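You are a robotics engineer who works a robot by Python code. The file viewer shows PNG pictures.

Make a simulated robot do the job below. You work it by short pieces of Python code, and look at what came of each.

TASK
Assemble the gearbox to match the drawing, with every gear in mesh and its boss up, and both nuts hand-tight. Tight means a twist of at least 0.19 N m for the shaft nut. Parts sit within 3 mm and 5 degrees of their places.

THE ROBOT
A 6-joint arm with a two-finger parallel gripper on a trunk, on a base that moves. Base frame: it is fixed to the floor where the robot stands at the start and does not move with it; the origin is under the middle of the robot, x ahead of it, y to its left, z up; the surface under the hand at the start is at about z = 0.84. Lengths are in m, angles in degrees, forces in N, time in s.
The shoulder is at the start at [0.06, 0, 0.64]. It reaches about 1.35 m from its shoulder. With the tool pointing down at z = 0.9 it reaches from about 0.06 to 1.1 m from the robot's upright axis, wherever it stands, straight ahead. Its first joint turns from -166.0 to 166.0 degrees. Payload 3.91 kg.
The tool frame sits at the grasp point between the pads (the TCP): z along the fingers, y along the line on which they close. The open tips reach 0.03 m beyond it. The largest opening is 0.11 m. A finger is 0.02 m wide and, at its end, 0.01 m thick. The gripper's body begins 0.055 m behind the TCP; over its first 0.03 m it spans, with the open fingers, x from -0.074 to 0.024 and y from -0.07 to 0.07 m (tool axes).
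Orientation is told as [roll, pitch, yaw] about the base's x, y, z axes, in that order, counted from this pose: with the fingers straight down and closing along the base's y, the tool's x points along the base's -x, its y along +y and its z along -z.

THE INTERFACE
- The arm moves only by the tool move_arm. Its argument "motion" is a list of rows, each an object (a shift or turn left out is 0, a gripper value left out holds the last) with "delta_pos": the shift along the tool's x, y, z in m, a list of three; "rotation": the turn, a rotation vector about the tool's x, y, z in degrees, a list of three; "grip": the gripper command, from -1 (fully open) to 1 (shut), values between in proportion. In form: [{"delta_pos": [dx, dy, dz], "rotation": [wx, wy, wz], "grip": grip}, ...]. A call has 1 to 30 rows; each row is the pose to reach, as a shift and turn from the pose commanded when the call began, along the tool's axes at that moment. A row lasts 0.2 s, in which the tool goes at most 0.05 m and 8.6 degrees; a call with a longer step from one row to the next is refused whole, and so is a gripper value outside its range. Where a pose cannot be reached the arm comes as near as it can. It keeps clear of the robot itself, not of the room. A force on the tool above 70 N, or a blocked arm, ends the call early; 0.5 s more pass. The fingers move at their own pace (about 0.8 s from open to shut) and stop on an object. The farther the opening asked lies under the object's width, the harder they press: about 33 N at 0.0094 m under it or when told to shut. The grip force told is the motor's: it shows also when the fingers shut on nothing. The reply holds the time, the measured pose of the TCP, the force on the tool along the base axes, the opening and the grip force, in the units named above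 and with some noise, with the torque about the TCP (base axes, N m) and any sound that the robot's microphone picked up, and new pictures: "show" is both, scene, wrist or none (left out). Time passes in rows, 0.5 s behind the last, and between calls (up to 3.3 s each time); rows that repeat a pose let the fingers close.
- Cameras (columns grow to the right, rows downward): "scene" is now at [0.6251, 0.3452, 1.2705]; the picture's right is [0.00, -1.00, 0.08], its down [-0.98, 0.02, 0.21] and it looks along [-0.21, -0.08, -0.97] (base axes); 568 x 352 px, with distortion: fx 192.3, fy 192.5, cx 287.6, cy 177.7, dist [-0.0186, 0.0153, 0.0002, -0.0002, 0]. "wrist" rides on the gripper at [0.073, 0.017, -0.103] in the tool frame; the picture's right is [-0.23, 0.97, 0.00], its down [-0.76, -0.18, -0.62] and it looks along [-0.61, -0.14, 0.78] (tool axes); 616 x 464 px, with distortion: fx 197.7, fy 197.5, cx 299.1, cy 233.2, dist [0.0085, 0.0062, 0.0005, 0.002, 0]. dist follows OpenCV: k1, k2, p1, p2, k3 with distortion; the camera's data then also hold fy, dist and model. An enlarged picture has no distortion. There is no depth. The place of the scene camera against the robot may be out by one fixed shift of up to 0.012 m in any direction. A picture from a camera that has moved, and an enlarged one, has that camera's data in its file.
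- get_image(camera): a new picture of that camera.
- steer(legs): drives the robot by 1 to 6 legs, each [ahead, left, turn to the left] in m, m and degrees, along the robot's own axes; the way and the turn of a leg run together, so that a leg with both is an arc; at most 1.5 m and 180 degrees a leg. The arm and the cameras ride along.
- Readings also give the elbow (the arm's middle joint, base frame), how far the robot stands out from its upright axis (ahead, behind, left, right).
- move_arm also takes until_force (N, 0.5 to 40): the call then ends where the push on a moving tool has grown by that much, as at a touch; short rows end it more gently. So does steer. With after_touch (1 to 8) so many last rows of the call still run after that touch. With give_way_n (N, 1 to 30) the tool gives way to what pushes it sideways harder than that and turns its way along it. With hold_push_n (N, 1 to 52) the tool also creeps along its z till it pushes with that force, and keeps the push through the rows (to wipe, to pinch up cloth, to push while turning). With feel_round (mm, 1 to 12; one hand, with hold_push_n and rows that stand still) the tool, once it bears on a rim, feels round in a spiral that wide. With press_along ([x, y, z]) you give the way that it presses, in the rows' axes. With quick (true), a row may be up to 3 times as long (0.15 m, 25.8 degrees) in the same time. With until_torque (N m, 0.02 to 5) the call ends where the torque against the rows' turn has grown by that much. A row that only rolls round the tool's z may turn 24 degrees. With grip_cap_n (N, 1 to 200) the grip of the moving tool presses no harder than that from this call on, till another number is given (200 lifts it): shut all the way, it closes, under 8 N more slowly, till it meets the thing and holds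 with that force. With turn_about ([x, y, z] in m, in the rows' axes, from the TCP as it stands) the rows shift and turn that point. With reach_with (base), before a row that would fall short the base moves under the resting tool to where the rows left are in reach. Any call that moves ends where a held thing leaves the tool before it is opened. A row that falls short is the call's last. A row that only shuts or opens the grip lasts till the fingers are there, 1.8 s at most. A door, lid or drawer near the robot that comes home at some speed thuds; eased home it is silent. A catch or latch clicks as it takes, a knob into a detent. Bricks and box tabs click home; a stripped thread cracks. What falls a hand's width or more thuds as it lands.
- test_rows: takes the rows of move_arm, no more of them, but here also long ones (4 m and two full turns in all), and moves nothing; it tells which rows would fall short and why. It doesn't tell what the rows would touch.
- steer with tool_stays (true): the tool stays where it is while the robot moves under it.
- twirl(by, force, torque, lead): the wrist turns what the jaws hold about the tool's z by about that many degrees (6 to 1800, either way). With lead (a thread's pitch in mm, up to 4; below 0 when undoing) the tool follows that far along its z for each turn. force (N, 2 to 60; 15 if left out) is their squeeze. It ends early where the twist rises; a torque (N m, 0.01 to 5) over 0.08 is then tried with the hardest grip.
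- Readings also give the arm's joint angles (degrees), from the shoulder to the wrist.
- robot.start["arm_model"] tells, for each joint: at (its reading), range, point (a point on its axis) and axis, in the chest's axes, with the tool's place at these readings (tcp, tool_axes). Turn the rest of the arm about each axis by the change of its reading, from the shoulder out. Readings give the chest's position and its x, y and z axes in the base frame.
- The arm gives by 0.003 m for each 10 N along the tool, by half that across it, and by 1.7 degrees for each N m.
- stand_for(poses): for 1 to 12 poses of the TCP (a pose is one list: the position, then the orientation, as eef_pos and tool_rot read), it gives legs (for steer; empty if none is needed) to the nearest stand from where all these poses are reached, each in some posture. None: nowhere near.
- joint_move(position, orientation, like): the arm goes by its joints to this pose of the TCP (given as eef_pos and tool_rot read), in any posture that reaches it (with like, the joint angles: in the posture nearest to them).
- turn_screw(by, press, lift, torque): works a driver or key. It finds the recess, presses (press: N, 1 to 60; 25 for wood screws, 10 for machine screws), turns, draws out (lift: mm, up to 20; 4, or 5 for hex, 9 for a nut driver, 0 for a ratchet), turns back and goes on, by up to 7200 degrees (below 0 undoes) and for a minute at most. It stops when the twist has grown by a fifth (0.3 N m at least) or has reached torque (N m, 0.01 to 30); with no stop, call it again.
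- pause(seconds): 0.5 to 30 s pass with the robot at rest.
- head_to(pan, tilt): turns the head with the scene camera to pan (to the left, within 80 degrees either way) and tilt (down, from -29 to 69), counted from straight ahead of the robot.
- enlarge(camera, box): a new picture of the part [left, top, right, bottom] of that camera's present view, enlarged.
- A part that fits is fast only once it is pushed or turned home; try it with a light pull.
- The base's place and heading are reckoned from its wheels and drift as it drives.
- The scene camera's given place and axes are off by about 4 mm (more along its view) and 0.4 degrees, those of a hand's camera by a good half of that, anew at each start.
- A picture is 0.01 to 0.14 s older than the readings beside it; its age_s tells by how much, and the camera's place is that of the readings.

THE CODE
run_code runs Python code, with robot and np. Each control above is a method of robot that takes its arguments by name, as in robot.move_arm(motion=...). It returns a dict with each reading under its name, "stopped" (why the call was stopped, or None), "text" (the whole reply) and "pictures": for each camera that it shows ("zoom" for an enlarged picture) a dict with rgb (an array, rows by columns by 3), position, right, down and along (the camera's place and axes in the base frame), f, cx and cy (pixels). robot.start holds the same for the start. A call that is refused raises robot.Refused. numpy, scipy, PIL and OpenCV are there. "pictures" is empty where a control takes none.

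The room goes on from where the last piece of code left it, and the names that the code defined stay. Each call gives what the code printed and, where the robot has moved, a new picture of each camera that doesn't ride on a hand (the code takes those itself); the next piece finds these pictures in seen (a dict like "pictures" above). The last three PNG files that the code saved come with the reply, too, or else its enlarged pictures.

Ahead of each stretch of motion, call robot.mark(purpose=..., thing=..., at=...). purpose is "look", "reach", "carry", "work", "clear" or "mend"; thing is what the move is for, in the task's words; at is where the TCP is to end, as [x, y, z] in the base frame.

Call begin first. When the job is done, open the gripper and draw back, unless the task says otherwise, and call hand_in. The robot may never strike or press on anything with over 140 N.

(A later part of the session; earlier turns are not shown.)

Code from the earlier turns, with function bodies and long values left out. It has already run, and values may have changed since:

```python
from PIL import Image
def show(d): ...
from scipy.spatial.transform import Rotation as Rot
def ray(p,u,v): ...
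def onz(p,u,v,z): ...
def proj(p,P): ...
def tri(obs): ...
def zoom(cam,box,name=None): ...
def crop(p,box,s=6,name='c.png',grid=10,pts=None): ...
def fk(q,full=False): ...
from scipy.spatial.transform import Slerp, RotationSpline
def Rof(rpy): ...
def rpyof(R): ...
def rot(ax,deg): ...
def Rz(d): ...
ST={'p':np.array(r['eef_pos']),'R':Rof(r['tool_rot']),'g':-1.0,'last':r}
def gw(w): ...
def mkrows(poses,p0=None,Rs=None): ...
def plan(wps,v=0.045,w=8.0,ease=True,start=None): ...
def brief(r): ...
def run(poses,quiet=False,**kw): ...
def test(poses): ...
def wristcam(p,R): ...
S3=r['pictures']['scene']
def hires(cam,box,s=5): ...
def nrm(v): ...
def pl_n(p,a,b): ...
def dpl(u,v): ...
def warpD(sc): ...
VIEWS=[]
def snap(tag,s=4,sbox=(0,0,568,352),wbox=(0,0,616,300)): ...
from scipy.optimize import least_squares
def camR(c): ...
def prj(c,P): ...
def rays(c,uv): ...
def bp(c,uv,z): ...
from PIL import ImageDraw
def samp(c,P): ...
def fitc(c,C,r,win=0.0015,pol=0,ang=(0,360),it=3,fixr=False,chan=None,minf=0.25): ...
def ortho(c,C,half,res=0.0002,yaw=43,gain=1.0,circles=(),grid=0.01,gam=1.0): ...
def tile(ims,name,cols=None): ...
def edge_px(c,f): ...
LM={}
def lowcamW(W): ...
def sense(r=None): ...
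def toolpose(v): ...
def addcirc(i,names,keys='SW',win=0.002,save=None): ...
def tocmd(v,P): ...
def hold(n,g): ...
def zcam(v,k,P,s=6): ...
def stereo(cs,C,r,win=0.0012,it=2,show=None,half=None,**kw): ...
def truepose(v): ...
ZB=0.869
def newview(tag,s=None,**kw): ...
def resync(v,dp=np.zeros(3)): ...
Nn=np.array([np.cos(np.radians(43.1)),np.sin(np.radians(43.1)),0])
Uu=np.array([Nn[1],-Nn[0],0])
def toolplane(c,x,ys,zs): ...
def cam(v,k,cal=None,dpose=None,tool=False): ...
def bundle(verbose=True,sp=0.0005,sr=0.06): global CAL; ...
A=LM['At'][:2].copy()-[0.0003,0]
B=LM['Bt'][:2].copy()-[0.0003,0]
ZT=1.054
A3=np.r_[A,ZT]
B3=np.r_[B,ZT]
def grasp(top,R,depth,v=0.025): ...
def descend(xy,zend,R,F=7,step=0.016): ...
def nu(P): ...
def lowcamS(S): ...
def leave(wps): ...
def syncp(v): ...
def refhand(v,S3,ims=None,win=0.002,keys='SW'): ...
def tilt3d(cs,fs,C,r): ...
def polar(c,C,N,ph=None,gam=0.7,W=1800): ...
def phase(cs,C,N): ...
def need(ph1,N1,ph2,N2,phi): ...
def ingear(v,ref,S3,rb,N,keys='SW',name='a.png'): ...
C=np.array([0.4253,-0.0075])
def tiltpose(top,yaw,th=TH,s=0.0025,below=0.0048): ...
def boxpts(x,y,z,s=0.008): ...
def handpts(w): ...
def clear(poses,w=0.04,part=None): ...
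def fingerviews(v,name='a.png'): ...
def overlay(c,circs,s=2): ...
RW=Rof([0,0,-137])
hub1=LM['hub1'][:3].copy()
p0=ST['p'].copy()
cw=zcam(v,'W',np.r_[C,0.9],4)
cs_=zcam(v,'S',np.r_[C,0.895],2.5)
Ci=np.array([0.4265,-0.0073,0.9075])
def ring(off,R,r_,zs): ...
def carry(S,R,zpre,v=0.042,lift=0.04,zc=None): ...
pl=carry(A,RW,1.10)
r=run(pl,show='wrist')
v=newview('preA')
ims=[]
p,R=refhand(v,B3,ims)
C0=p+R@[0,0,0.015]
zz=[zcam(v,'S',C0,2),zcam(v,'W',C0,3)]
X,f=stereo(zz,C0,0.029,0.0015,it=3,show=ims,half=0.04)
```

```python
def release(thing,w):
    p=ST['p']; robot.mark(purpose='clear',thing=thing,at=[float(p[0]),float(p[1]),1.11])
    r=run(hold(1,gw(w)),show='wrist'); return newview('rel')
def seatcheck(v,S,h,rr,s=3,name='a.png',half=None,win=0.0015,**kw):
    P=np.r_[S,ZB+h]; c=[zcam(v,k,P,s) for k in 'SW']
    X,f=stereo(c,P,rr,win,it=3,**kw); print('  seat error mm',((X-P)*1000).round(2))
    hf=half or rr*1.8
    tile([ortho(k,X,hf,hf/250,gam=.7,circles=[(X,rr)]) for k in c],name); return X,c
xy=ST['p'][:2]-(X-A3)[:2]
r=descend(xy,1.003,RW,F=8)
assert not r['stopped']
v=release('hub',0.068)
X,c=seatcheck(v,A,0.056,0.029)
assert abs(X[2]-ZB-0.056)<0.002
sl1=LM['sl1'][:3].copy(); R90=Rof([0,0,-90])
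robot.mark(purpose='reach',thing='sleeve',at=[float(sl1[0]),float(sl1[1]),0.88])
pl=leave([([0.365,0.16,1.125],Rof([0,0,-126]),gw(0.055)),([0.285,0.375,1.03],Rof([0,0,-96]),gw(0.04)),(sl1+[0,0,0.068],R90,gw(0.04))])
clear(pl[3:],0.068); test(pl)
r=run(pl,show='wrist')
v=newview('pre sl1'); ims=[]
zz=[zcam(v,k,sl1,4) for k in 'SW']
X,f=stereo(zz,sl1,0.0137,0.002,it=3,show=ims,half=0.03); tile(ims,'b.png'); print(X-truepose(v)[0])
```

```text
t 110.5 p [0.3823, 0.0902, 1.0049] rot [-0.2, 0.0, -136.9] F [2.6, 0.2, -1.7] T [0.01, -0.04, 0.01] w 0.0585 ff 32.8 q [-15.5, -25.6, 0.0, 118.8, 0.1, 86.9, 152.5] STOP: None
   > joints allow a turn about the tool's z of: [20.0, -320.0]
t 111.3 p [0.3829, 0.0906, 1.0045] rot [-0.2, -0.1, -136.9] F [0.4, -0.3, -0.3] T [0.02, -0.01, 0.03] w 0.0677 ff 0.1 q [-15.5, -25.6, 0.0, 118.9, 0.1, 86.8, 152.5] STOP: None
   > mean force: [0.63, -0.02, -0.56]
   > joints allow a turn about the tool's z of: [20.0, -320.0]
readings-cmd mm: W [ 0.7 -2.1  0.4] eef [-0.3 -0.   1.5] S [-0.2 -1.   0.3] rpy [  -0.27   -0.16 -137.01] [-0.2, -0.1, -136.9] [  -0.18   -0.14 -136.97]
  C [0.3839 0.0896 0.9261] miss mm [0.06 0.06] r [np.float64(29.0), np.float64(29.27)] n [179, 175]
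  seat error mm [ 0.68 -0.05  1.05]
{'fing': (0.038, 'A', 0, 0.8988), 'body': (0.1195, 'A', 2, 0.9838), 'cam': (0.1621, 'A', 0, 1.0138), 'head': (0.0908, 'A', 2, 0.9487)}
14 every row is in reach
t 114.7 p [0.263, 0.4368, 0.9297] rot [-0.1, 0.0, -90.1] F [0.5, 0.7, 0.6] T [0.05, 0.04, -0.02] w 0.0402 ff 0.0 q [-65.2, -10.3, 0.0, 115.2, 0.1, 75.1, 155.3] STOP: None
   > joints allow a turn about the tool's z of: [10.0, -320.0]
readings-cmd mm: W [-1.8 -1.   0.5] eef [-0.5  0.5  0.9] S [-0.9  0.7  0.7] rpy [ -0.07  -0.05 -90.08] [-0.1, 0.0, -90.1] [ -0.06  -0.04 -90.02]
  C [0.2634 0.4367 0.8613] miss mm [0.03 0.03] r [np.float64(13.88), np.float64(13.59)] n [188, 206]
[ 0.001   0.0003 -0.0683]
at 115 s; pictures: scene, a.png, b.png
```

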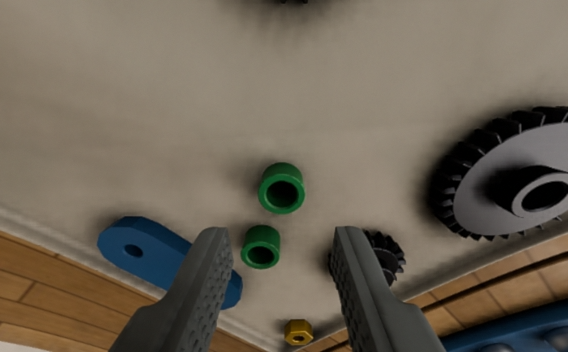

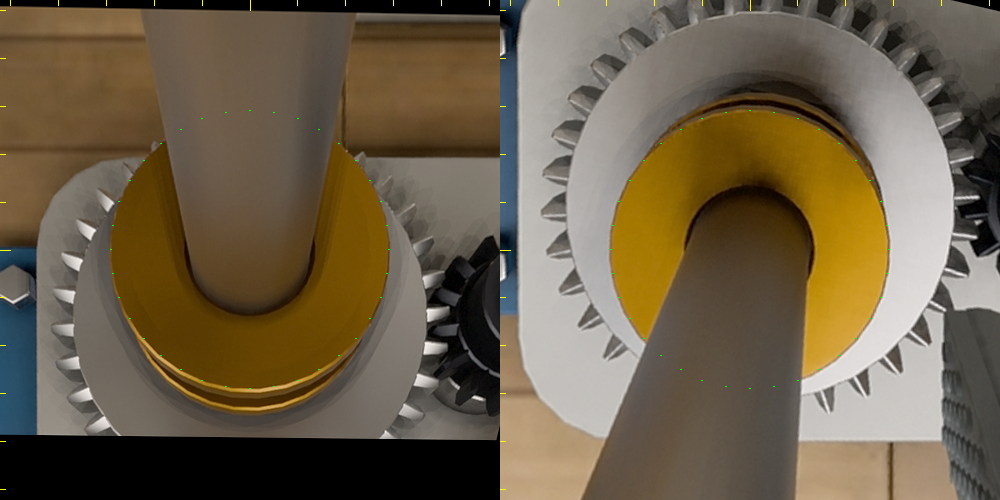

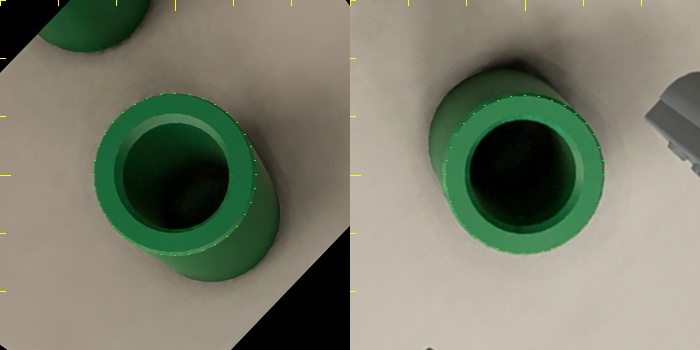

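```python
Xs=X.copy(); ims=[]
g59=np.array([0.196,0.511,0.8668]); cw=zcam(v,'W',g59,5)
f=fitc(cw,g59,0.0148,0.003,it=4); print('g59',f['C'],f['r'],f['n']); g59=f['C']
ph59=phase([cw],g59-[0,0,.010],18); tile([ortho(cw,g59-[0,0,.01],0.04,0.0002,gam=.6),polar(cw,g59-[0,0,.01],18,ph59,gam=.5,W=1400)],'c.png',1)
syncp(v)
r=grasp(Xs,R90,0.011)
assert 0.025<r['width']<0.029
pl=carry(B,RW,1.102); clear(pl,0.028,ring([0,0,.019],RW,.014,[0,-.018]))
robot.mark(purpose='carry',thing='sleeve',at=[float(B[0]),float(B[1]),1.004])
r=run(pl,show='wrist')
v=newview('preB'); ims=[]
p,R=refhand(v,A3,ims)
C0=p+R@[0,0,0.019]; zz=[zcam(v,'S',C0,3.5),zcam(v,'W',C0,6)]
X,f=stereo(zz,C0,0.0137,0.0015,it=3,show=ims,half=0.022); tilt3d(zz,f,X,0.0137)
print('in tool',R.T@(X-p)*1000,'part-shaft',(X-B3)*1000); tile(ims,'a.png')
```

```text
g59 [0.1967 0.5101 0.8668] 0.01605137823860086 106
  phase 13.33 [np.float64(13.33)] pitch 20.0
t 116.2 p [0.2634, 0.4364, 0.8795] rot [-0.2, 0.0, -90.1] F [0.8, 0.4, -0.2] T [0.04, 0.02, 0.01] w 0.0269 ff 32.9 q [-65.0, -9.1, 0.0, 119.4, 0.1, 69.7, 155.1] STOP: None
   > mean force: [-0.02, 0.06, 0.02]
   > joints allow a turn about the tool's z of: [10.0, -320.0]
{'fing': (0.0187, 'B', 15, 0.8722), 'body': (0.103, 'B', 15, 0.9572), 'cam': (0.1366, 'B', 15, 0.9872), 'head': (0.0922, 'B', 15, 0.9221), 'part': (0.0121, 'B', 15, 0.8652)}
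t 120.0 p [0.4342, 0.0363, 1.1015] rot [0.0, -0.1, -137.1] F [0.8, -0.3, -0.6] T [0.03, 0.0, 0.0] w 0.0269 ff 33.2 q [-5.5, -20.7, 0.0, 105.3, 0.0, 95.4, 142.5] STOP: None
   > joints allow a turn about the tool's z of: [30.0, -310.0]
readings-cmd mm: W [ 2.7 -1.4 -0.8] eef [ 2.  -0.7 -0.5] S [ 1.4 -1.6 -0.1] rpy [  -0.07   -0.11 -136.99] [0.0, -0.1, -137.1] [  -0.01   -0.2  -136.99]
  C [0.3841 0.0899 1.0539] miss mm [0.02 0.02] r [4.72, 4.72] n [212, 240]
  tip err [ 0.87  0.2  -0.1 ] hand-cmd [ 1.2  -1.46 -0.37] rpy [  -0.03   -0.14 -137.03]
  C [0.4338 0.0359 1.084 ] miss mm [0.01 0.01] r [np.float64(13.47), np.float64(13.84)] n [193, 203]
  3D circle [0.4339 0.0359 1.084 ] r 13.73 tilt deg [0.67 0.68] rms 0.1
in tool [ 0.591   0.0889 17.6629] part-shaft [ 1.6599 -1.1398 29.9633]
at 120 s; pictures: scene, c.png, a.png
```

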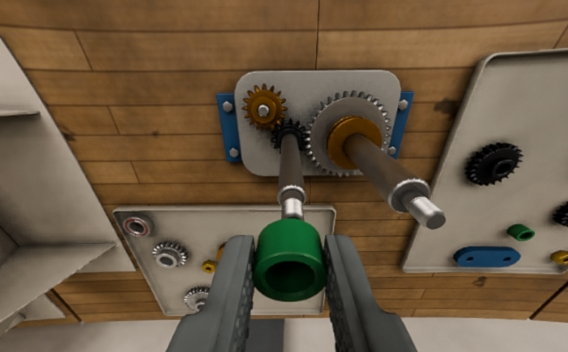

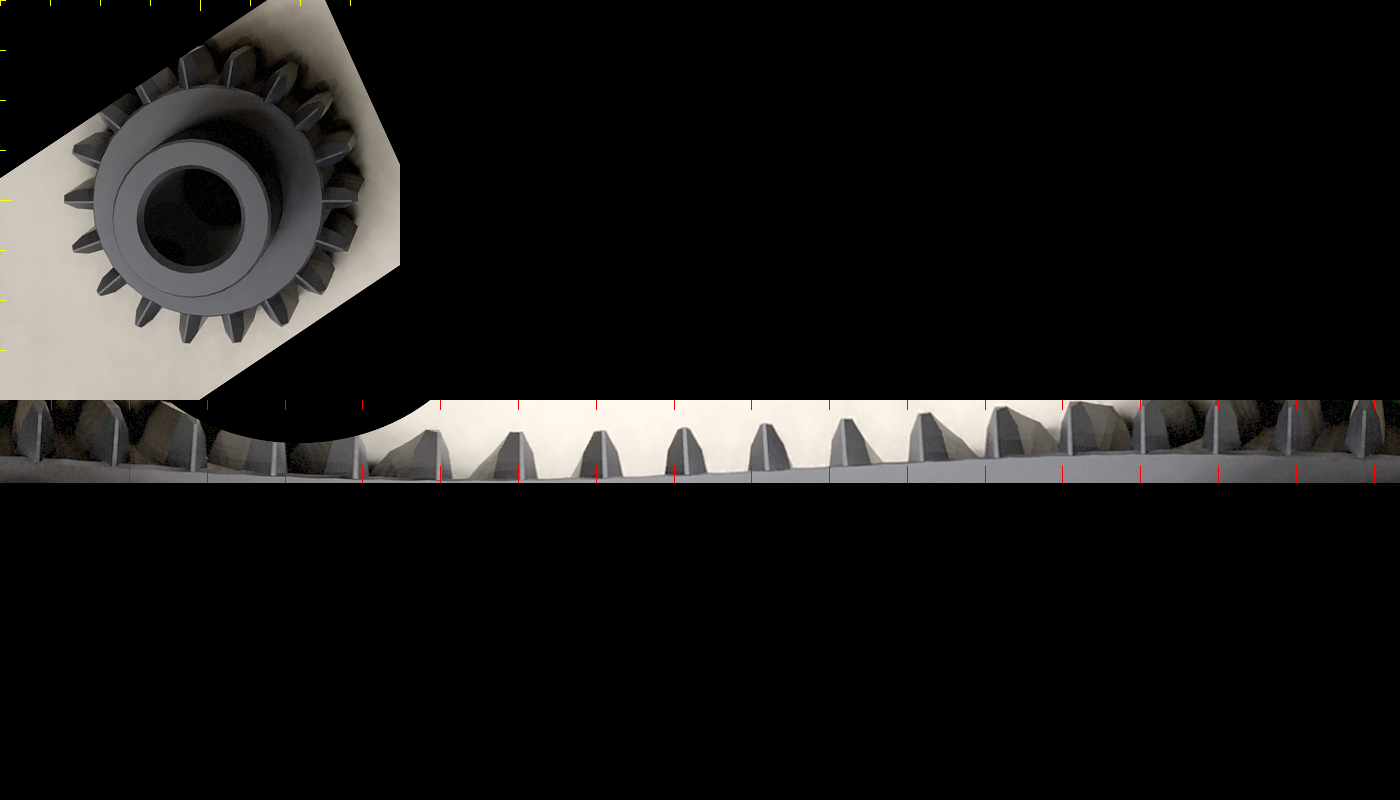

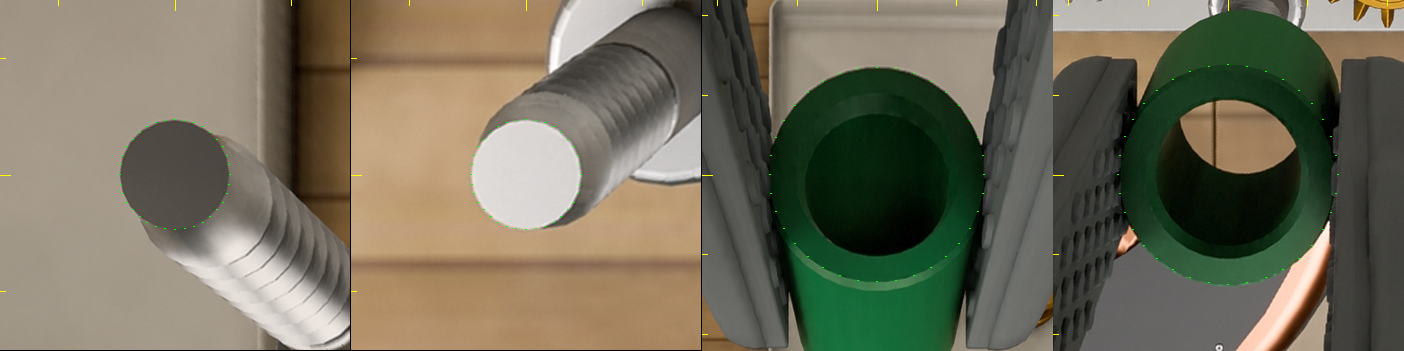

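```python
g59=np.array([0.1978,0.5089,0.8668]); ph59=13.0
xy=ST['p'][:2]-(X-B3)[:2]
r=descend(xy,1.004,RW,F=8)
assert not r['stopped']
v=release('sleeve',0.038)
X,c=seatcheck(v,B,0.056,0.0137,s=5)
assert abs(X[2]-ZB-0.056)<0.002
g95=np.array([0.8670,0.1645,0.8666])
robot.mark(purpose='reach',thing='95 mm gear',at=[float(g95[0]),float(g95[1]),0.888])
pl=leave([([0.51,0.06,1.125],RW,gw(0.046)),([0.79,0.142,1.03],RW,gw(0.052)),(g95+[0,0,0.068],RW,gw(0.052))])
clear(pl[3:],0.05); test(pl)
r=run(pl,show='wrist')
v=newview('pre g95'); ims=[]
zz=[zcam(v,k,g95,2.2) for k in 'SW']
X,f=stereo(zz,g95,0.0198,0.003,it=3,show=ims,half=0.055); tile(ims,'b.png'); print(X-truepose(v)[0])
ph95=phase(zz,X-[0,0,.010],30); tile([polar(k,X-[0,0,.010],30,ph95) for k in zz],'c.png',1)
```

```text
t 122.5 p [0.4313, 0.0372, 1.0653] rot [-0.1, -0.1, -137.0] F [0.5, -0.7, 0.4] T [-0.01, -0.02, -0.02] w 0.0269 ff 32.6 q [-5.8, -21.4, 0.0, 109.7, 0.0, 91.7, 142.8] STOP: stopped in row 4: the force on the tool changed by as much as was asked; the commanded pose now lies on the row's line, as far along as the tool got
   > joints allow a turn about the tool's z of: [30.0, -310.0]
   > stopped in row 4: the force on the tool changed by as much as was asked; the commanded pose now lies on the row's line, as far along as the tool got
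Traceback (most recent call last):
  File "code71", line 5, in <module>
    assert not r['stopped']
           ^^^^^^^^^^^^^^^^
AssertionError
at 123 s; pictures: scene
```

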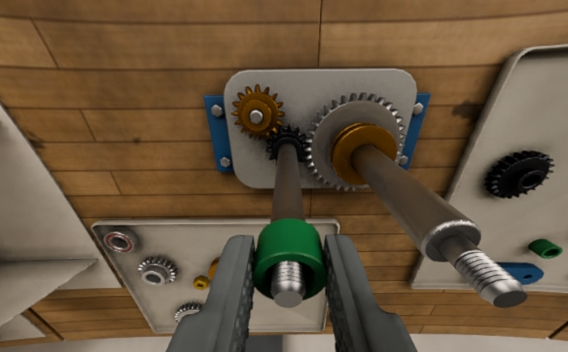

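```python
offS=R.T@(X-p)
v=newview('stuck'); ims=[]
p,R=refhand(v,B3,ims)
C0=p+R@offS; zz=[zcam(v,'S',C0,3.5),zcam(v,'W',C0,6)]
X,f=stereo(zz,C0,0.0137,0.0012,it=3,show=ims,half=0.022); tilt3d(zz,f,X,0.0137)
print('in tool',R.T@(X-p)*1000,'part-shaft',(X-B3)*1000,'hand',p); tile(ims,'a.png')
tile([Image.fromarray((255*(c['rgb']/255.)**.7).astype(np.uint8)) for c in zz],'b.png')
```

```text
readings-cmd mm: W [ 1.4 -0.6 -1.6] eef [0. 0. 0.] S [ 0.3 -0.1 -0.5] rpy [   0.09   -0.14 -136.89] [-0.1, -0.1, -137.0] [  -0.02   -0.18 -136.96]
  C [0.4325 0.0367 1.054 ] miss mm [0.01 0.01] r [4.72, 4.72] n [207, 193]
  tip err [ 0.4  -0.29 -0.01] hand-cmd [ 0.17  0.05 -0.72] rpy [  -0.01   -0.14 -136.95]
  C [0.4319 0.0376 1.0469] miss mm [0.01 0.01] r [np.float64(13.47), np.float64(13.85)] n [164, 186]
  3D circle [0.432  0.0376 1.0469] r 13.72 tilt deg [0.81 0.77] rms 0.101
in tool [ 0.5895  0.0931 17.6517] part-shaft [-0.227   0.5265 -7.0707] hand [0.4315 0.0373 1.0646]
at 123 s; pictures: a.png, b.png
```

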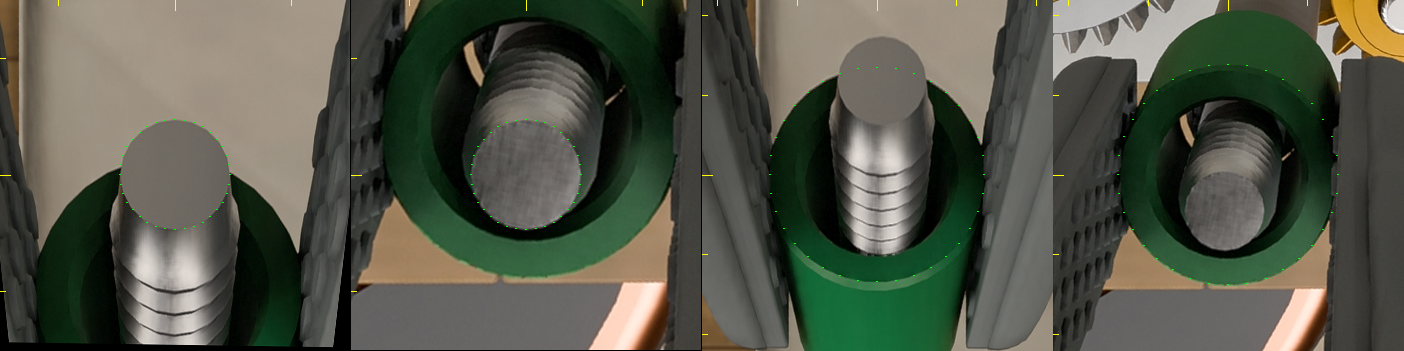

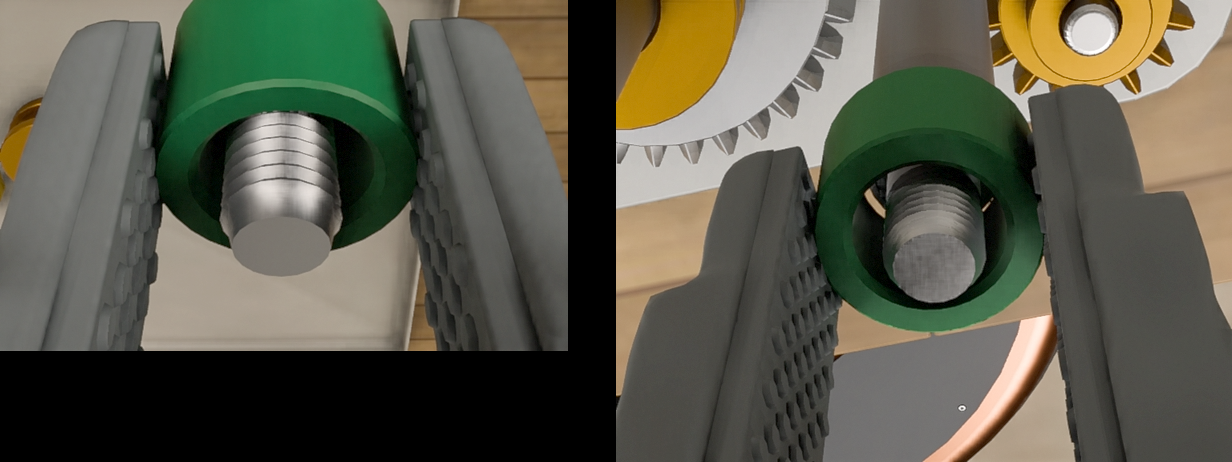

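```python
ST['R']=RW.copy(); ST['p']=p.copy()
xy=p[:2]-(X-B3)[:2]
pl=[(np.r_[xy,p[2]+0.0005],RW,1.0)]+[(np.r_[xy,z],RW,1.0) for z in (1.062,1.058,1.045,1.03,1.016,1.004)]
r=run(pl,until_force=10,show='wrist')
```

```text
t 125.8 p [0.432, 0.0366, 1.0043] rot [0.0, -0.1, -137.0] F [1.9, -0.1, 0.3] T [0.02, -0.06, 0.04] w 0.0269 ff 33.1 q [-5.7, -21.8, 0.0, 116.3, 0.0, 85.4, 142.7] STOP: None
   > joints allow a turn about the tool's z of: [30.0, -310.0]
at 126 s; pictures: scene
```

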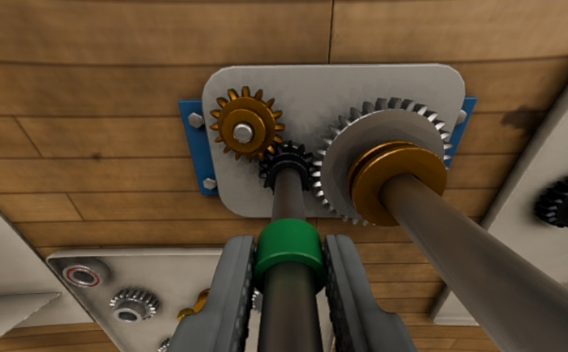

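```python
v=release('sleeve',0.038)
X,c=seatcheck(v,B,0.056,0.0137,s=5)
assert abs(X[2]-ZB-0.056)<0.002
g95=np.array([0.8670,0.1645,0.8666])
robot.mark(purpose='reach',thing='95 mm gear',at=[float(g95[0]),float(g95[1]),0.888])
pl=leave([([0.51,0.06,1.125],RW,gw(0.046)),([0.79,0.142,1.03],RW,gw(0.052)),(g95+[0,0,0.068],RW,gw(0.052))])
clear(pl[3:],0.05); test(pl)
r=run(pl,show='wrist')
v=newview('pre g95'); ims=[]
zz=[zcam(v,k,g95,2.2) for k in 'SW']
X,f=stereo(zz,g95,0.0198,0.003,it=3,show=ims,half=0.055); tile(ims,'b.png'); print(X-truepose(v)[0])
ph95=phase(zz,X-[0,0,.010],30); tile([polar(k,X-[0,0,.010],30,ph95) for k in zz],'c.png',1)
```

```text
t 126.4 p [0.4315, 0.0367, 1.0041] rot [-0.1, -0.1, -137.0] F [-0.7, 0.6, -0.4] T [-0.03, -0.05, 0.01] w 0.0379 ff 0.0 q [-5.7, -21.8, 0.0, 116.4, 0.0, 85.5, 142.7] STOP: None
   > mean force: [0.86, 0.13, 0.53]
   > joints allow a turn about the tool's z of: [30.0, -310.0]
readings-cmd mm: W [ 0.7 -1.1 -0.5] eef [-0.2 -0.   0.1] S [-0.4  0.  -0.3] rpy [   0.03   -0.16 -136.91] [-0.1, -0.1, -137.0] [  -0.02   -0.17 -136.96]
  C [0.433  0.0366 0.9252] miss mm [0.01 0.01] r [np.float64(13.91), np.float64(13.99)] n [170, 97]
  seat error mm [ 0.8  -0.47  0.2 ]
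{'fing': (0.0485, 'B', 0, 0.9046), 'body': (0.1236, 'B', 0, 0.9896), 'cam': (0.174, 'B', 0, 1.0196), 'head': (0.0905, 'B', 1, 0.9545)}
15 every row is in reach
t 130.0 p [0.8552, 0.1623, 0.9507] rot [-0.4, -0.3, -137.0] F [0.1, -0.3, 0.3] T [-0.01, 0.01, -0.02] w 0.0518 ff 0.1 q [-11.5, 21.4, 0.0, 75.0, 0.2, 83.8, 148.5] STOP: stopped in row 15: the arm was blocked (upper arm on something outside); the commanded pose is now the measured one
   > joints allow a turn about the tool's z of: [20.0, -320.0]
   > the upper arm leant on something, up to 53 N
   > stops so far: 1
   > stopped in row 15: the arm was blocked (upper arm on something outside); the commanded pose is now the measured one
readings-cmd mm: W [-1.4  0.9  0.6] eef [0. 0. 0.] S [-0.3 -0.   0.4] rpy [  -0.43   -0.39 -136.98] [-0.4, -0.3, -137.0] [  -0.36   -0.34 -136.96]
  C [0.868  0.1656 0.8668] miss mm [0.07 0.07] r [np.float64(20.01), np.float64(20.03)] n [228, 197]
[ 0.0134  0.003  -0.0843]
  phase 6.0 [np.float64(6.0), np.float64(5.8)] pitch 12.0
at 130 s; pictures: scene, a.png, b.png, c.png
```

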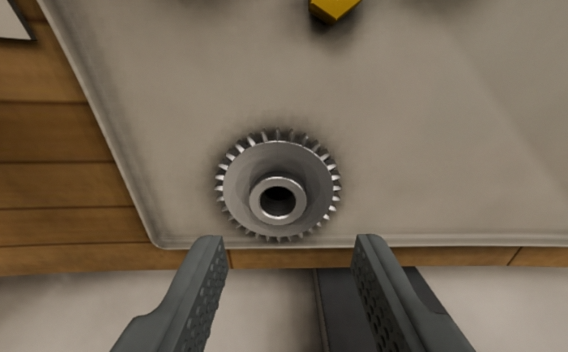

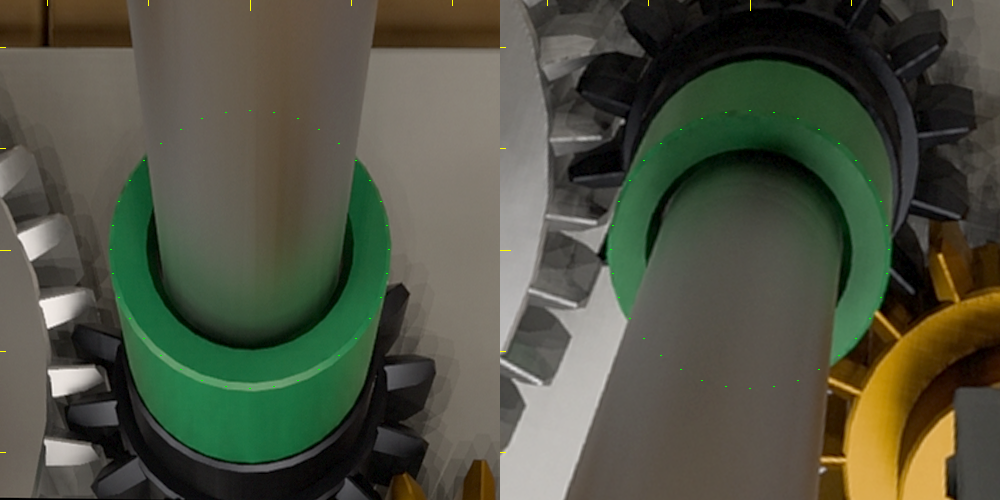

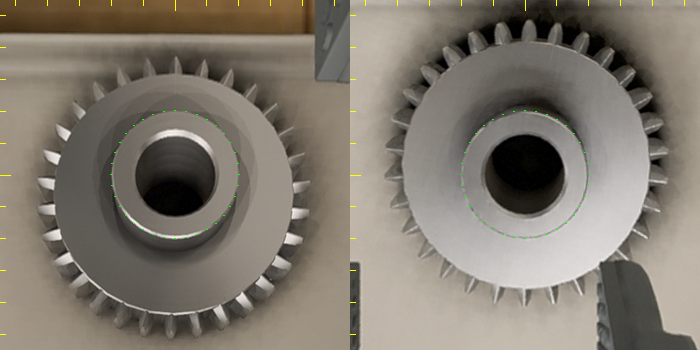

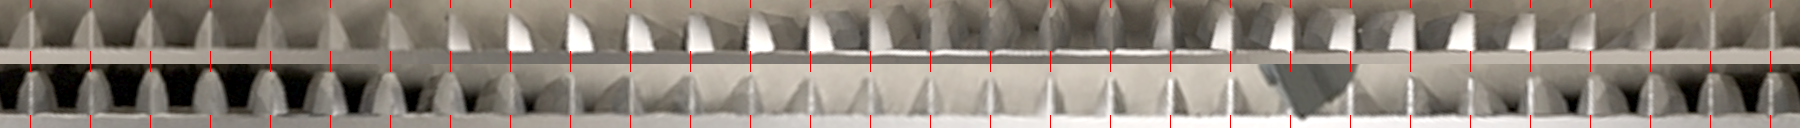

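```python
Xg=X.copy(); Vg=v
S=cam(VIEWS[2],'S')
for uv in [(150,577),(1300,569)]: print('front edge',nu(bp(S,uv,0.84)))
for uv in [(100,820),(1300,812)]: print('lift edge (z=0)',nu(bp(S,uv,0.0)))
def ikplan(r_,z):
    def f(x):
        p,R=fk([0,x[0],0,x[1],0,180-x[0]-x[1],0]); return [p[0]-0.06-r_,p[2]-z]
    return least_squares(f,[10,90]).x
def index(P,back=0,side=0):
    sh=np.array([0.06,0,0])-back*Nn+side*Uu; d=np.array(P)-sh; r_=np.hypot(*d[:2]); q=ikplan(r_,P[2]); c=d[:2]@Nn[:2]/r_
    t=np.tan(np.radians(q[0]))*c
    return round(r_,3),q.round(1),round(sh@Nn+0.2*t+0.07*np.sqrt(1+t*t),4)
print('contact',index([0.8552,0.1623,0.9507]),'g107 ok',index([0.71,0.285,0.888]))
for b,s in [(0,0),(0.04,0),(0.06,0),(0.08,0),(0.06,0.05),(0.1,0)]: print(b,s,index([0.868,0.1656,0.888],b,s))
print(ST['last']['text'])
```

```text
front edge [ 0.1855 -0.3247  0.84  ]
front edge [0.1821 0.497  0.84  ]
lift edge (z=0) [-1.1947 -2.2198  0.    ]
lift edge (z=0) [-1.2013  1.5174  0.    ]
contact (np.float64(0.812), array([21.8, 74.8]), np.float64(0.1859)) g107 ok (np.float64(0.71), array([12.5, 94.5]), np.float64(0.157))
0 0 (np.float64(0.825), array([23.7, 78.5]), np.float64(0.1934))
0.04 0 (np.float64(0.859), array([27.3, 73. ]), np.float64(0.1697))
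0.06 0 (np.float64(0.877), array([29.2, 70. ]), np.float64(0.1588))
0.08 0 (np.float64(0.894), array([31.1, 66.8]), np.float64(0.1488))
0.06 0.05 (np.float64(0.853), array([26.6, 74. ]), np.float64(0.1502))
0.1 0 (np.float64(0.912), array([33.2, 63.5]), np.float64(0.1397))
clock: 130.0
eef_pos: [0.8552, 0.1623, 0.9507]
tool_rot: [-0.4, -0.3, -137.0]
wrist_force: [0.1, -0.3, 0.3]
torque: [-0.01, 0.01, -0.02]
width: 0.0518
finger_force: 0.1
joint angles: [-11.5, 21.4, 0.0, 75.0, 0.2, 83.8, 148.5]
elbow: [0.3149, 0.0553, 1.1746]
joints allow a turn about the tool's z of: [20.0, -320.0]
the upper arm leant on something, up to 53 N
robot x, y, heading: [0.0016, -0.0017, -0.0]
stands out: [0.947, 0.305, 0.305, 0.305]
chest position: [0.0632, -0.0007, 0.6394]
chest axes: [[1.0, 0.0, -0.0041], [0.0, 1.0, -0.0005], [0.0041, 0.0005, 1.0]]
head pan, tilt: [0.1, 27.1]
stops so far: 1
stopped in row 15: the arm was blocked (upper arm on something outside); the commanded pose is now the measured one
at 130 s; pictures: none, as the robot has not moved
```

```python
robot.mark(purpose='mend',thing='95 mm gear',at=[0.8552,0.1623,0.9507])
r=robot.steer(legs=[[-0.051,-0.048,0]],tool_stays=True); ST['last']=r; print(r['text'])
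ST['p']=np.array(r['eef_pos']); ST['R']=Rof(r['tool_rot'])
v=newview('pre g95b'); ims=[]
zz=[zcam(v,k,Xg,2.2) for k in 'SW']
X,f=stereo(zz,Xg,0.0198,0.004,it=3,show=ims,half=0.055); tile(ims,'b.png'); print((X-Xg)*1000)
ph95=phase(zz,X-[0,0,.010],30)
```

```text
clock: 132.1
eef_pos: [0.8551, 0.1624, 0.952]
tool_rot: [-0.4, -0.3, -137.0]
wrist_force: [0.7, -1.5, 0.2]
torque: [-0.03, 0.03, 0.04]
width: 0.0518
finger_force: 0.1
joint angles: [-14.0, 28.0, 0.0, 64.7, 0.2, 87.4, 151.0]
elbow: [0.3195, 0.0267, 1.1436]
the upper arm leant on something, up to 13 N
robot x, y, heading: [-0.0473, -0.0473, -0.1]
stands out: [0.999, 0.304, 0.305, 0.305]
chest position: [0.0132, -0.046, 0.6389]
chest axes: [[1.0, -0.0002, -0.0053], [0.0002, 1.0, -0.0012], [0.0053, 0.0012, 1.0]]
head pan, tilt: [0.1, 27.1]
stops so far: 1
readings-cmd mm: W [ 0.4  1.  -1.2] eef [0. 0. 0.] S [ 1.   0.7 -0.9] rpy [  -0.42   -0.4  -136.97] [-0.4, -0.3, -137.0] [  -0.34   -0.4  -136.99]
  C [0.8679 0.165  0.8672] miss mm [0.06 0.06] r [np.float64(20.02), np.float64(20.03)] n [219, 181]
[-0.0699 -0.6219  0.3896]
  phase 6.0 [np.float64(6.0), np.float64(5.8)] pitch 12.0
at 132 s; pictures: scene, b.png
```

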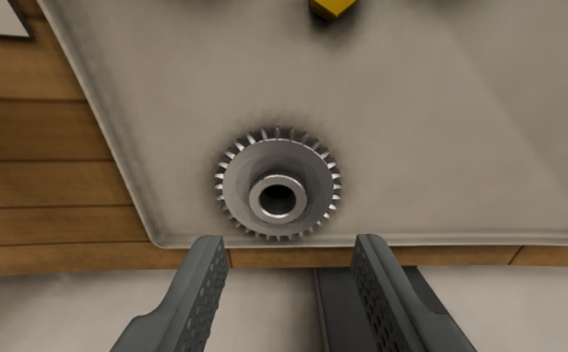

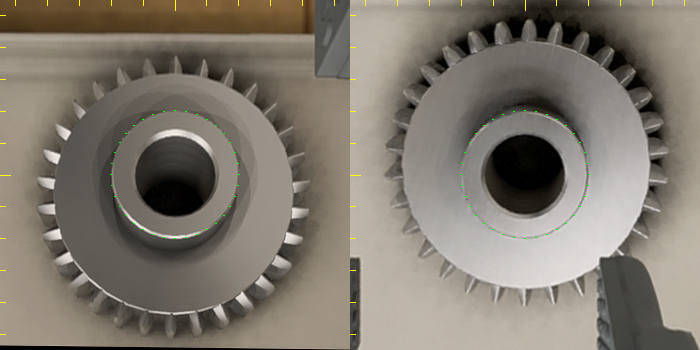

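```python
q3=[36.8,30.4,0,41.9,.2,87.6,-76.5]; p3,R3,pts=fk(q3,True)
S3c=lowcamS(S3)
im=Image.fromarray((255*(S3['rgb']/255.)**.5).astype(np.uint8)).crop((0,90,280,320)).resize((1400,1150),Image.BICUBIC); d=ImageDraw.Draw(im)
def dot(P,col,s=4):
    u,w=proj(S3c,P)[0]; x=(u+.5)*5;y=(w-90+.5)*5; d.ellipse([x-s,y-s,x+s,y+s],fill=col)
for P in pts[1:5]: dot(P,(255,0,0),6)
for t in np.linspace(0,1,12): dot(pts[1]+t*(pts[3]-pts[1]),(255,255,0),2)
e=pts[3]; los=nrm(e-S3c['position']); a=nrm(np.cross(los,[0,0,1]));b=np.cross(los,a)
for rr in (0.05,0.07):
    for t in np.radians(np.arange(0,360,10)): dot(e+rr*(a*np.cos(t)+b*np.sin(t)),(0,255,0),2)
im.save('e.png'); print(pts[3],proj(S3c,pts[3]))
CH=np.array([0.0132,-0.046,0.6389]);CA=np.array([[1.0,-0.0002,-0.0053],[0.0002,1.0,-0.0012],[0.0053,0.0012,1.0]]).T
def armq(P):
    d_=np.array(P[:2])-CH[:2]; h=np.degrees(np.arctan2(d_[1],d_[0]))
    def f(x):
        p,R=fk([-h,x[0],0,x[1],0,180-x[0]-x[1],0]); return [np.linalg.norm(p[:2]-CH[:2])-np.linalg.norm(d_)+0.004,p[2]-P[2]-0.002]
    x=least_squares(f,[10,90]).x; return [-h,x[0],0,x[1],0,180-x[0]-x[1],0]
def segd(a,b,c,d_):
    s=np.linspace(0,1,60)[:,None]; return np.linalg.norm((a+s*(b-a))[:,None]-(c+s*(d_-c))[None],axis=2).min()
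def armclear(P):
    q=armq(P); p,R,pts=fk(q,True); ax=nrm(pts[5]-pts[4]); f0=pts[4]+ax*((pts[3]-pts[4])@ax)
    o={}
    for n,S in(('A',A),('B',B)):
        c,d_=np.r_[S,0.87],np.r_[S,ZT]
        o[n]=np.round([segd(pts[1],pts[3],c,d_),segd(pts[3],pts[3],c,d_),segd(f0,pts[5],c,d_)],3)
    print(np.round(P,3),'q',np.round(q,1)[[0,1,3]],'elbow',pts[3].round(3),'upper/elbow/fore',o)
for P in ([0.8551,0.1624,0.952],[0.868,0.165,0.889],[0.779,0.03,0.889],[0.749,-0.05,0.879],[0.6946,0.122,0.875],[0.62,0.186,0.889],[0.76,0.109,0.877]): armclear(P)
```

```text
[ 0.3318 -0.2036  1.1274] [[-64.3505 223.7708]]
[0.855 0.162 0.952] q [-13.9  27.6  65.4] elbow [0.319 0.029 1.143] upper/elbow/fore {'A': array([0.121, 0.125, 0.138]), 'B': array([0.143, 0.144, 0.13 ])}
[0.868 0.165 0.889] q [-13.9  29.2  69.4] elbow [0.333 0.032 1.134] upper/elbow/fore {'A': array([0.106, 0.11 , 0.123]), 'B': array([0.127, 0.127, 0.112])}
[0.779 0.03  0.889] q [-5.7 17.8 86.7] elbow [ 0.237 -0.025  1.189] upper/elbow/fore {'A': array([0.22, 0.23, 0.17]), 'B': array([0.24 , 0.245, 0.134])}
[ 0.749 -0.05   0.879] q [ 0.3 14.7 92. ] elbow [ 0.208 -0.048  1.201] upper/elbow/fore {'A': array([0.254, 0.267, 0.194]), 'B': array([0.273, 0.281, 0.149])}
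[0.695 0.122 0.875] q [-13.9  11.6  96.6] elbow [ 0.173 -0.008  1.21 ] upper/elbow/fore {'A': array([0.266, 0.28 , 0.131]), 'B': array([0.296, 0.306, 0.114])}
[0.62  0.186 0.889] q [-20.9   6.4 101.6] elbow [ 0.118 -0.007  1.223] upper/elbow/fore {'A': array([0.309, 0.329, 0.119]), 'B': array([0.343, 0.36 , 0.131])}
[0.76  0.109 0.877] q [-11.7  17.4  88.5] elbow [ 0.229 -0.002  1.191] upper/elbow/fore {'A': array([0.216, 0.226, 0.144]), 'B': array([0.243, 0.248, 0.121])}
at 132 s; pictures: e.png
```

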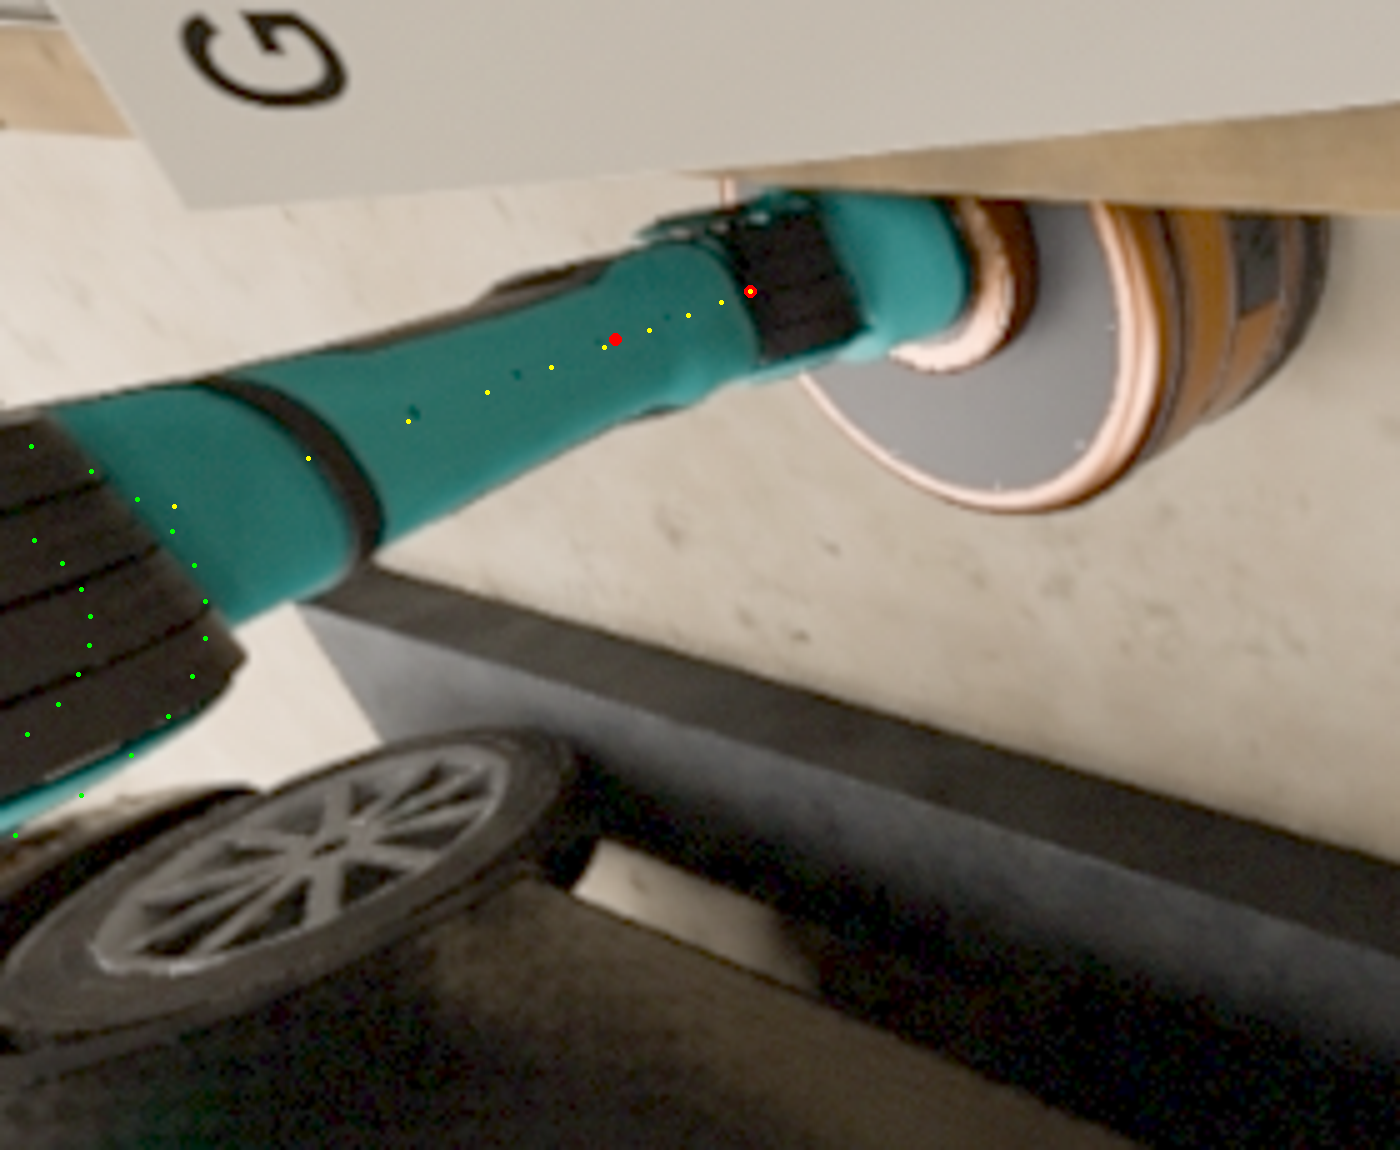

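```python
p,R=truepose(v); ST['p']=p.copy(); ST['R']=R.copy()
robot.mark(purpose='reach',thing='95 mm gear',at=[float(X[0]),float(X[1]),0.889])
g=np.array([X[0],X[1],X[2]-0.0085+0.03])
pl=plan([(np.r_[g[:2],0.92],RW,None),(g,RW,None)],v=0.022)
r=run(pl+[(g,RW,ST['g'])],show='wrist')
assert not r['stopped'] and 'leant' not in r['text']
v=newview('at g95'); p,R=truepose(v); zz=[zcam(v,k,X,2.5) for k in 'SW']; X1,f=stereo(zz,X,0.0198,0.003,it=3); print(R.T@(X1-p)*1000)
```

```text
t 134.1 p [0.869, 0.1649, 0.8895] rot [0.1, 0.2, -136.9] F [-0.6, 0.2, -1.3] T [0.01, 0.0, 0.02] w 0.0518 ff 0.1 q [-13.9, 29.3, 0.0, 69.2, -0.1, 81.1, 150.9] STOP: None
   > joints allow a turn about the tool's z of: [20.0, -320.0]
   > stops so far: 1
readings-cmd mm: W [-0.6 -1.   0.4] eef [ 1.1 -0.1  0.8] S [ 0.4 -0.5  0.2] rpy [   0.07   -0.02 -136.98] [0.1, 0.2, -136.9] [   0.15    0.04 -136.96]
  C [0.8684 0.165  0.8676] miss mm [0.05 0.05] r [np.float64(19.56), np.float64(19.91)] n [213, 185]
[ 0.4751 -0.2697 21.5828]
at 134 s; pictures: scene, 415_zoom.png, 416_zoom.png
```

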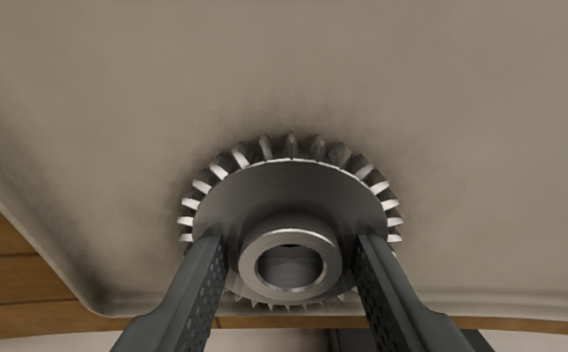

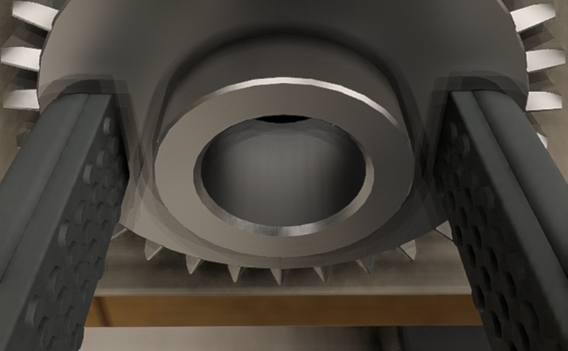

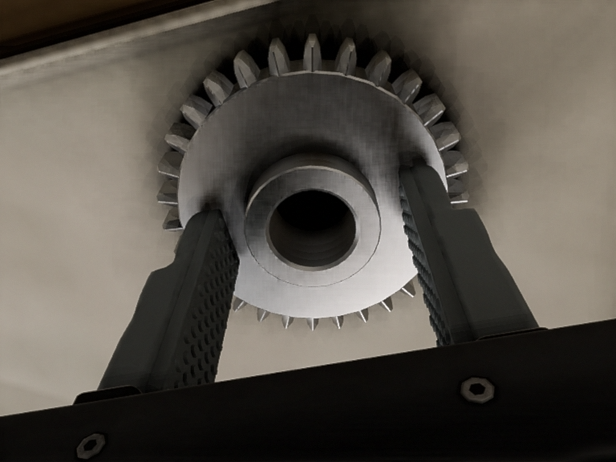

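```python
r=run(hold(1,1.0))
assert 0.036<r['width']<0.041
pl=carry(A,RW,1.112,v=0.04); clear(pl,0.04,ring([0,0,.0215],RW,.048,[-.01,-.024]))
robot.mark(purpose='carry',thing='95 mm gear',at=[float(A[0]),float(A[1]),1.004])
r=run(pl,show='wrist')
v=newview('preA')
zz=[zcam(v,k,B3) for k in 'SW']; tile([Image.fromarray(c['rgb']) for c in zz],'b.png')
def ingear(v,ref,S3,rb,N,keys='SW',name='a.png'):
    ims=[]
    p,R=refhand(v,ref,ims,keys=keys,win=0.003)
    C0=p+R@[0,0,0.0215]; zz=[zcam(v,'S',C0+R@[-0.011,0,0.008],min(2.5,50/N)),zcam(v,'W',C0,min(4,100/N))]
    X,f=stereo(zz,C0,rb,0.0015,it=3,show=ims,half=0.025)
    rr=N*0.0015-0.0041
    X2,f2=stereo(zz,X-[0,0,0.010],rr,0.001,it=3,show=ims,half=N*0.0015+0.006); tilt3d(zz,f2,X2,rr)
    print('  in tool',R.T@(X-p)*1000,R.T@(X2-p)*1000,'part-shaft',(X-S3)*1000,(X2-S3)*1000); tile(ims,name,3)
    Cf=X2; ph=phase(zz,Cf,N); tile([polar(k,Cf,N,ph,gam=.5,W=1400) for k in zz],'c.png',1)
    return X,X2,ph
X,X2,ph95=ingear(v,B3,A3,0.0196,30,keys='W')
```

```text
t 135.0 p [0.8691, 0.1649, 0.8899] rot [0.1, 0.1, -136.9] F [-2.2, -0.8, -0.4] T [0.03, 0.06, 0.05] w 0.0398 ff 33.0 q [-13.9, 29.3, 0.0, 69.1, -0.1, 81.3, 150.9] STOP: None
   > mean force: [-0.81, -0.28, 0.21]
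   > joints allow a turn about the tool's z of: [20.0, -320.0]
   > stops so far: 1
{'fing': (0.029, 'A', 17, 0.8796), 'body': (0.113, 'B', 17, 0.9646), 'cam': (0.1456, 'A', 17, 0.9946), 'head': (0.0995, 'A', 17, 0.9295), 'part': (0.0195, 'B', 17, 0.8641)}
t 139.8 p [0.383, 0.0893, 1.1114] rot [0.1, -0.1, -137.0] F [-0.8, -0.2, -6.3] T [-0.02, 0.02, 0.02] w 0.0398 ff 33.2 q [-20.3, -18.4, 0.0, 102.6, -0.1, 95.7, 157.2] STOP: None
   > joints allow a turn about the tool's z of: [10.0, -330.0]
   > stops so far: 1
readings-cmd mm: W [ 0.2 -0.1 -0.3] eef [-0.2 -0.4 -0.6] S [ 0.6 -0.3 -0.2] rpy [   0.14   -0.15 -136.91] [0.1, -0.1, -137.0] [   0.13   -0.12 -136.94]
  n 240
  tip err [-0.17 -0.27  0.  ] hand-cmd [ 0.37  0.01 -0.39] rpy [   0.12   -0.12 -136.95]
  C [0.3839 0.0899 1.0897] miss mm [0.02 0.02] r [np.float64(19.49), np.float64(19.89)] n [189, 180]
  C [0.384  0.0899 1.0797] miss mm [0.04 0.04] r [np.float64(40.7), np.float64(40.91)] n [143, 145]
  3D circle [0.3841 0.0899 1.0797] r 40.83 tilt deg [0.22 0.14] rms 0.119
  in tool [ 0.4311  0.1007 21.9353] [ 0.4803  0.0949 31.9475] part-shaft [ 0.7487  0.1643 35.67  ] [ 0.7794  0.1716 25.6577]
  phase 6.0 [np.float64(6.0), np.float64(6.2)] pitch 12.0
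at 140 s; pictures: scene, b.png, a.png, c.png
```

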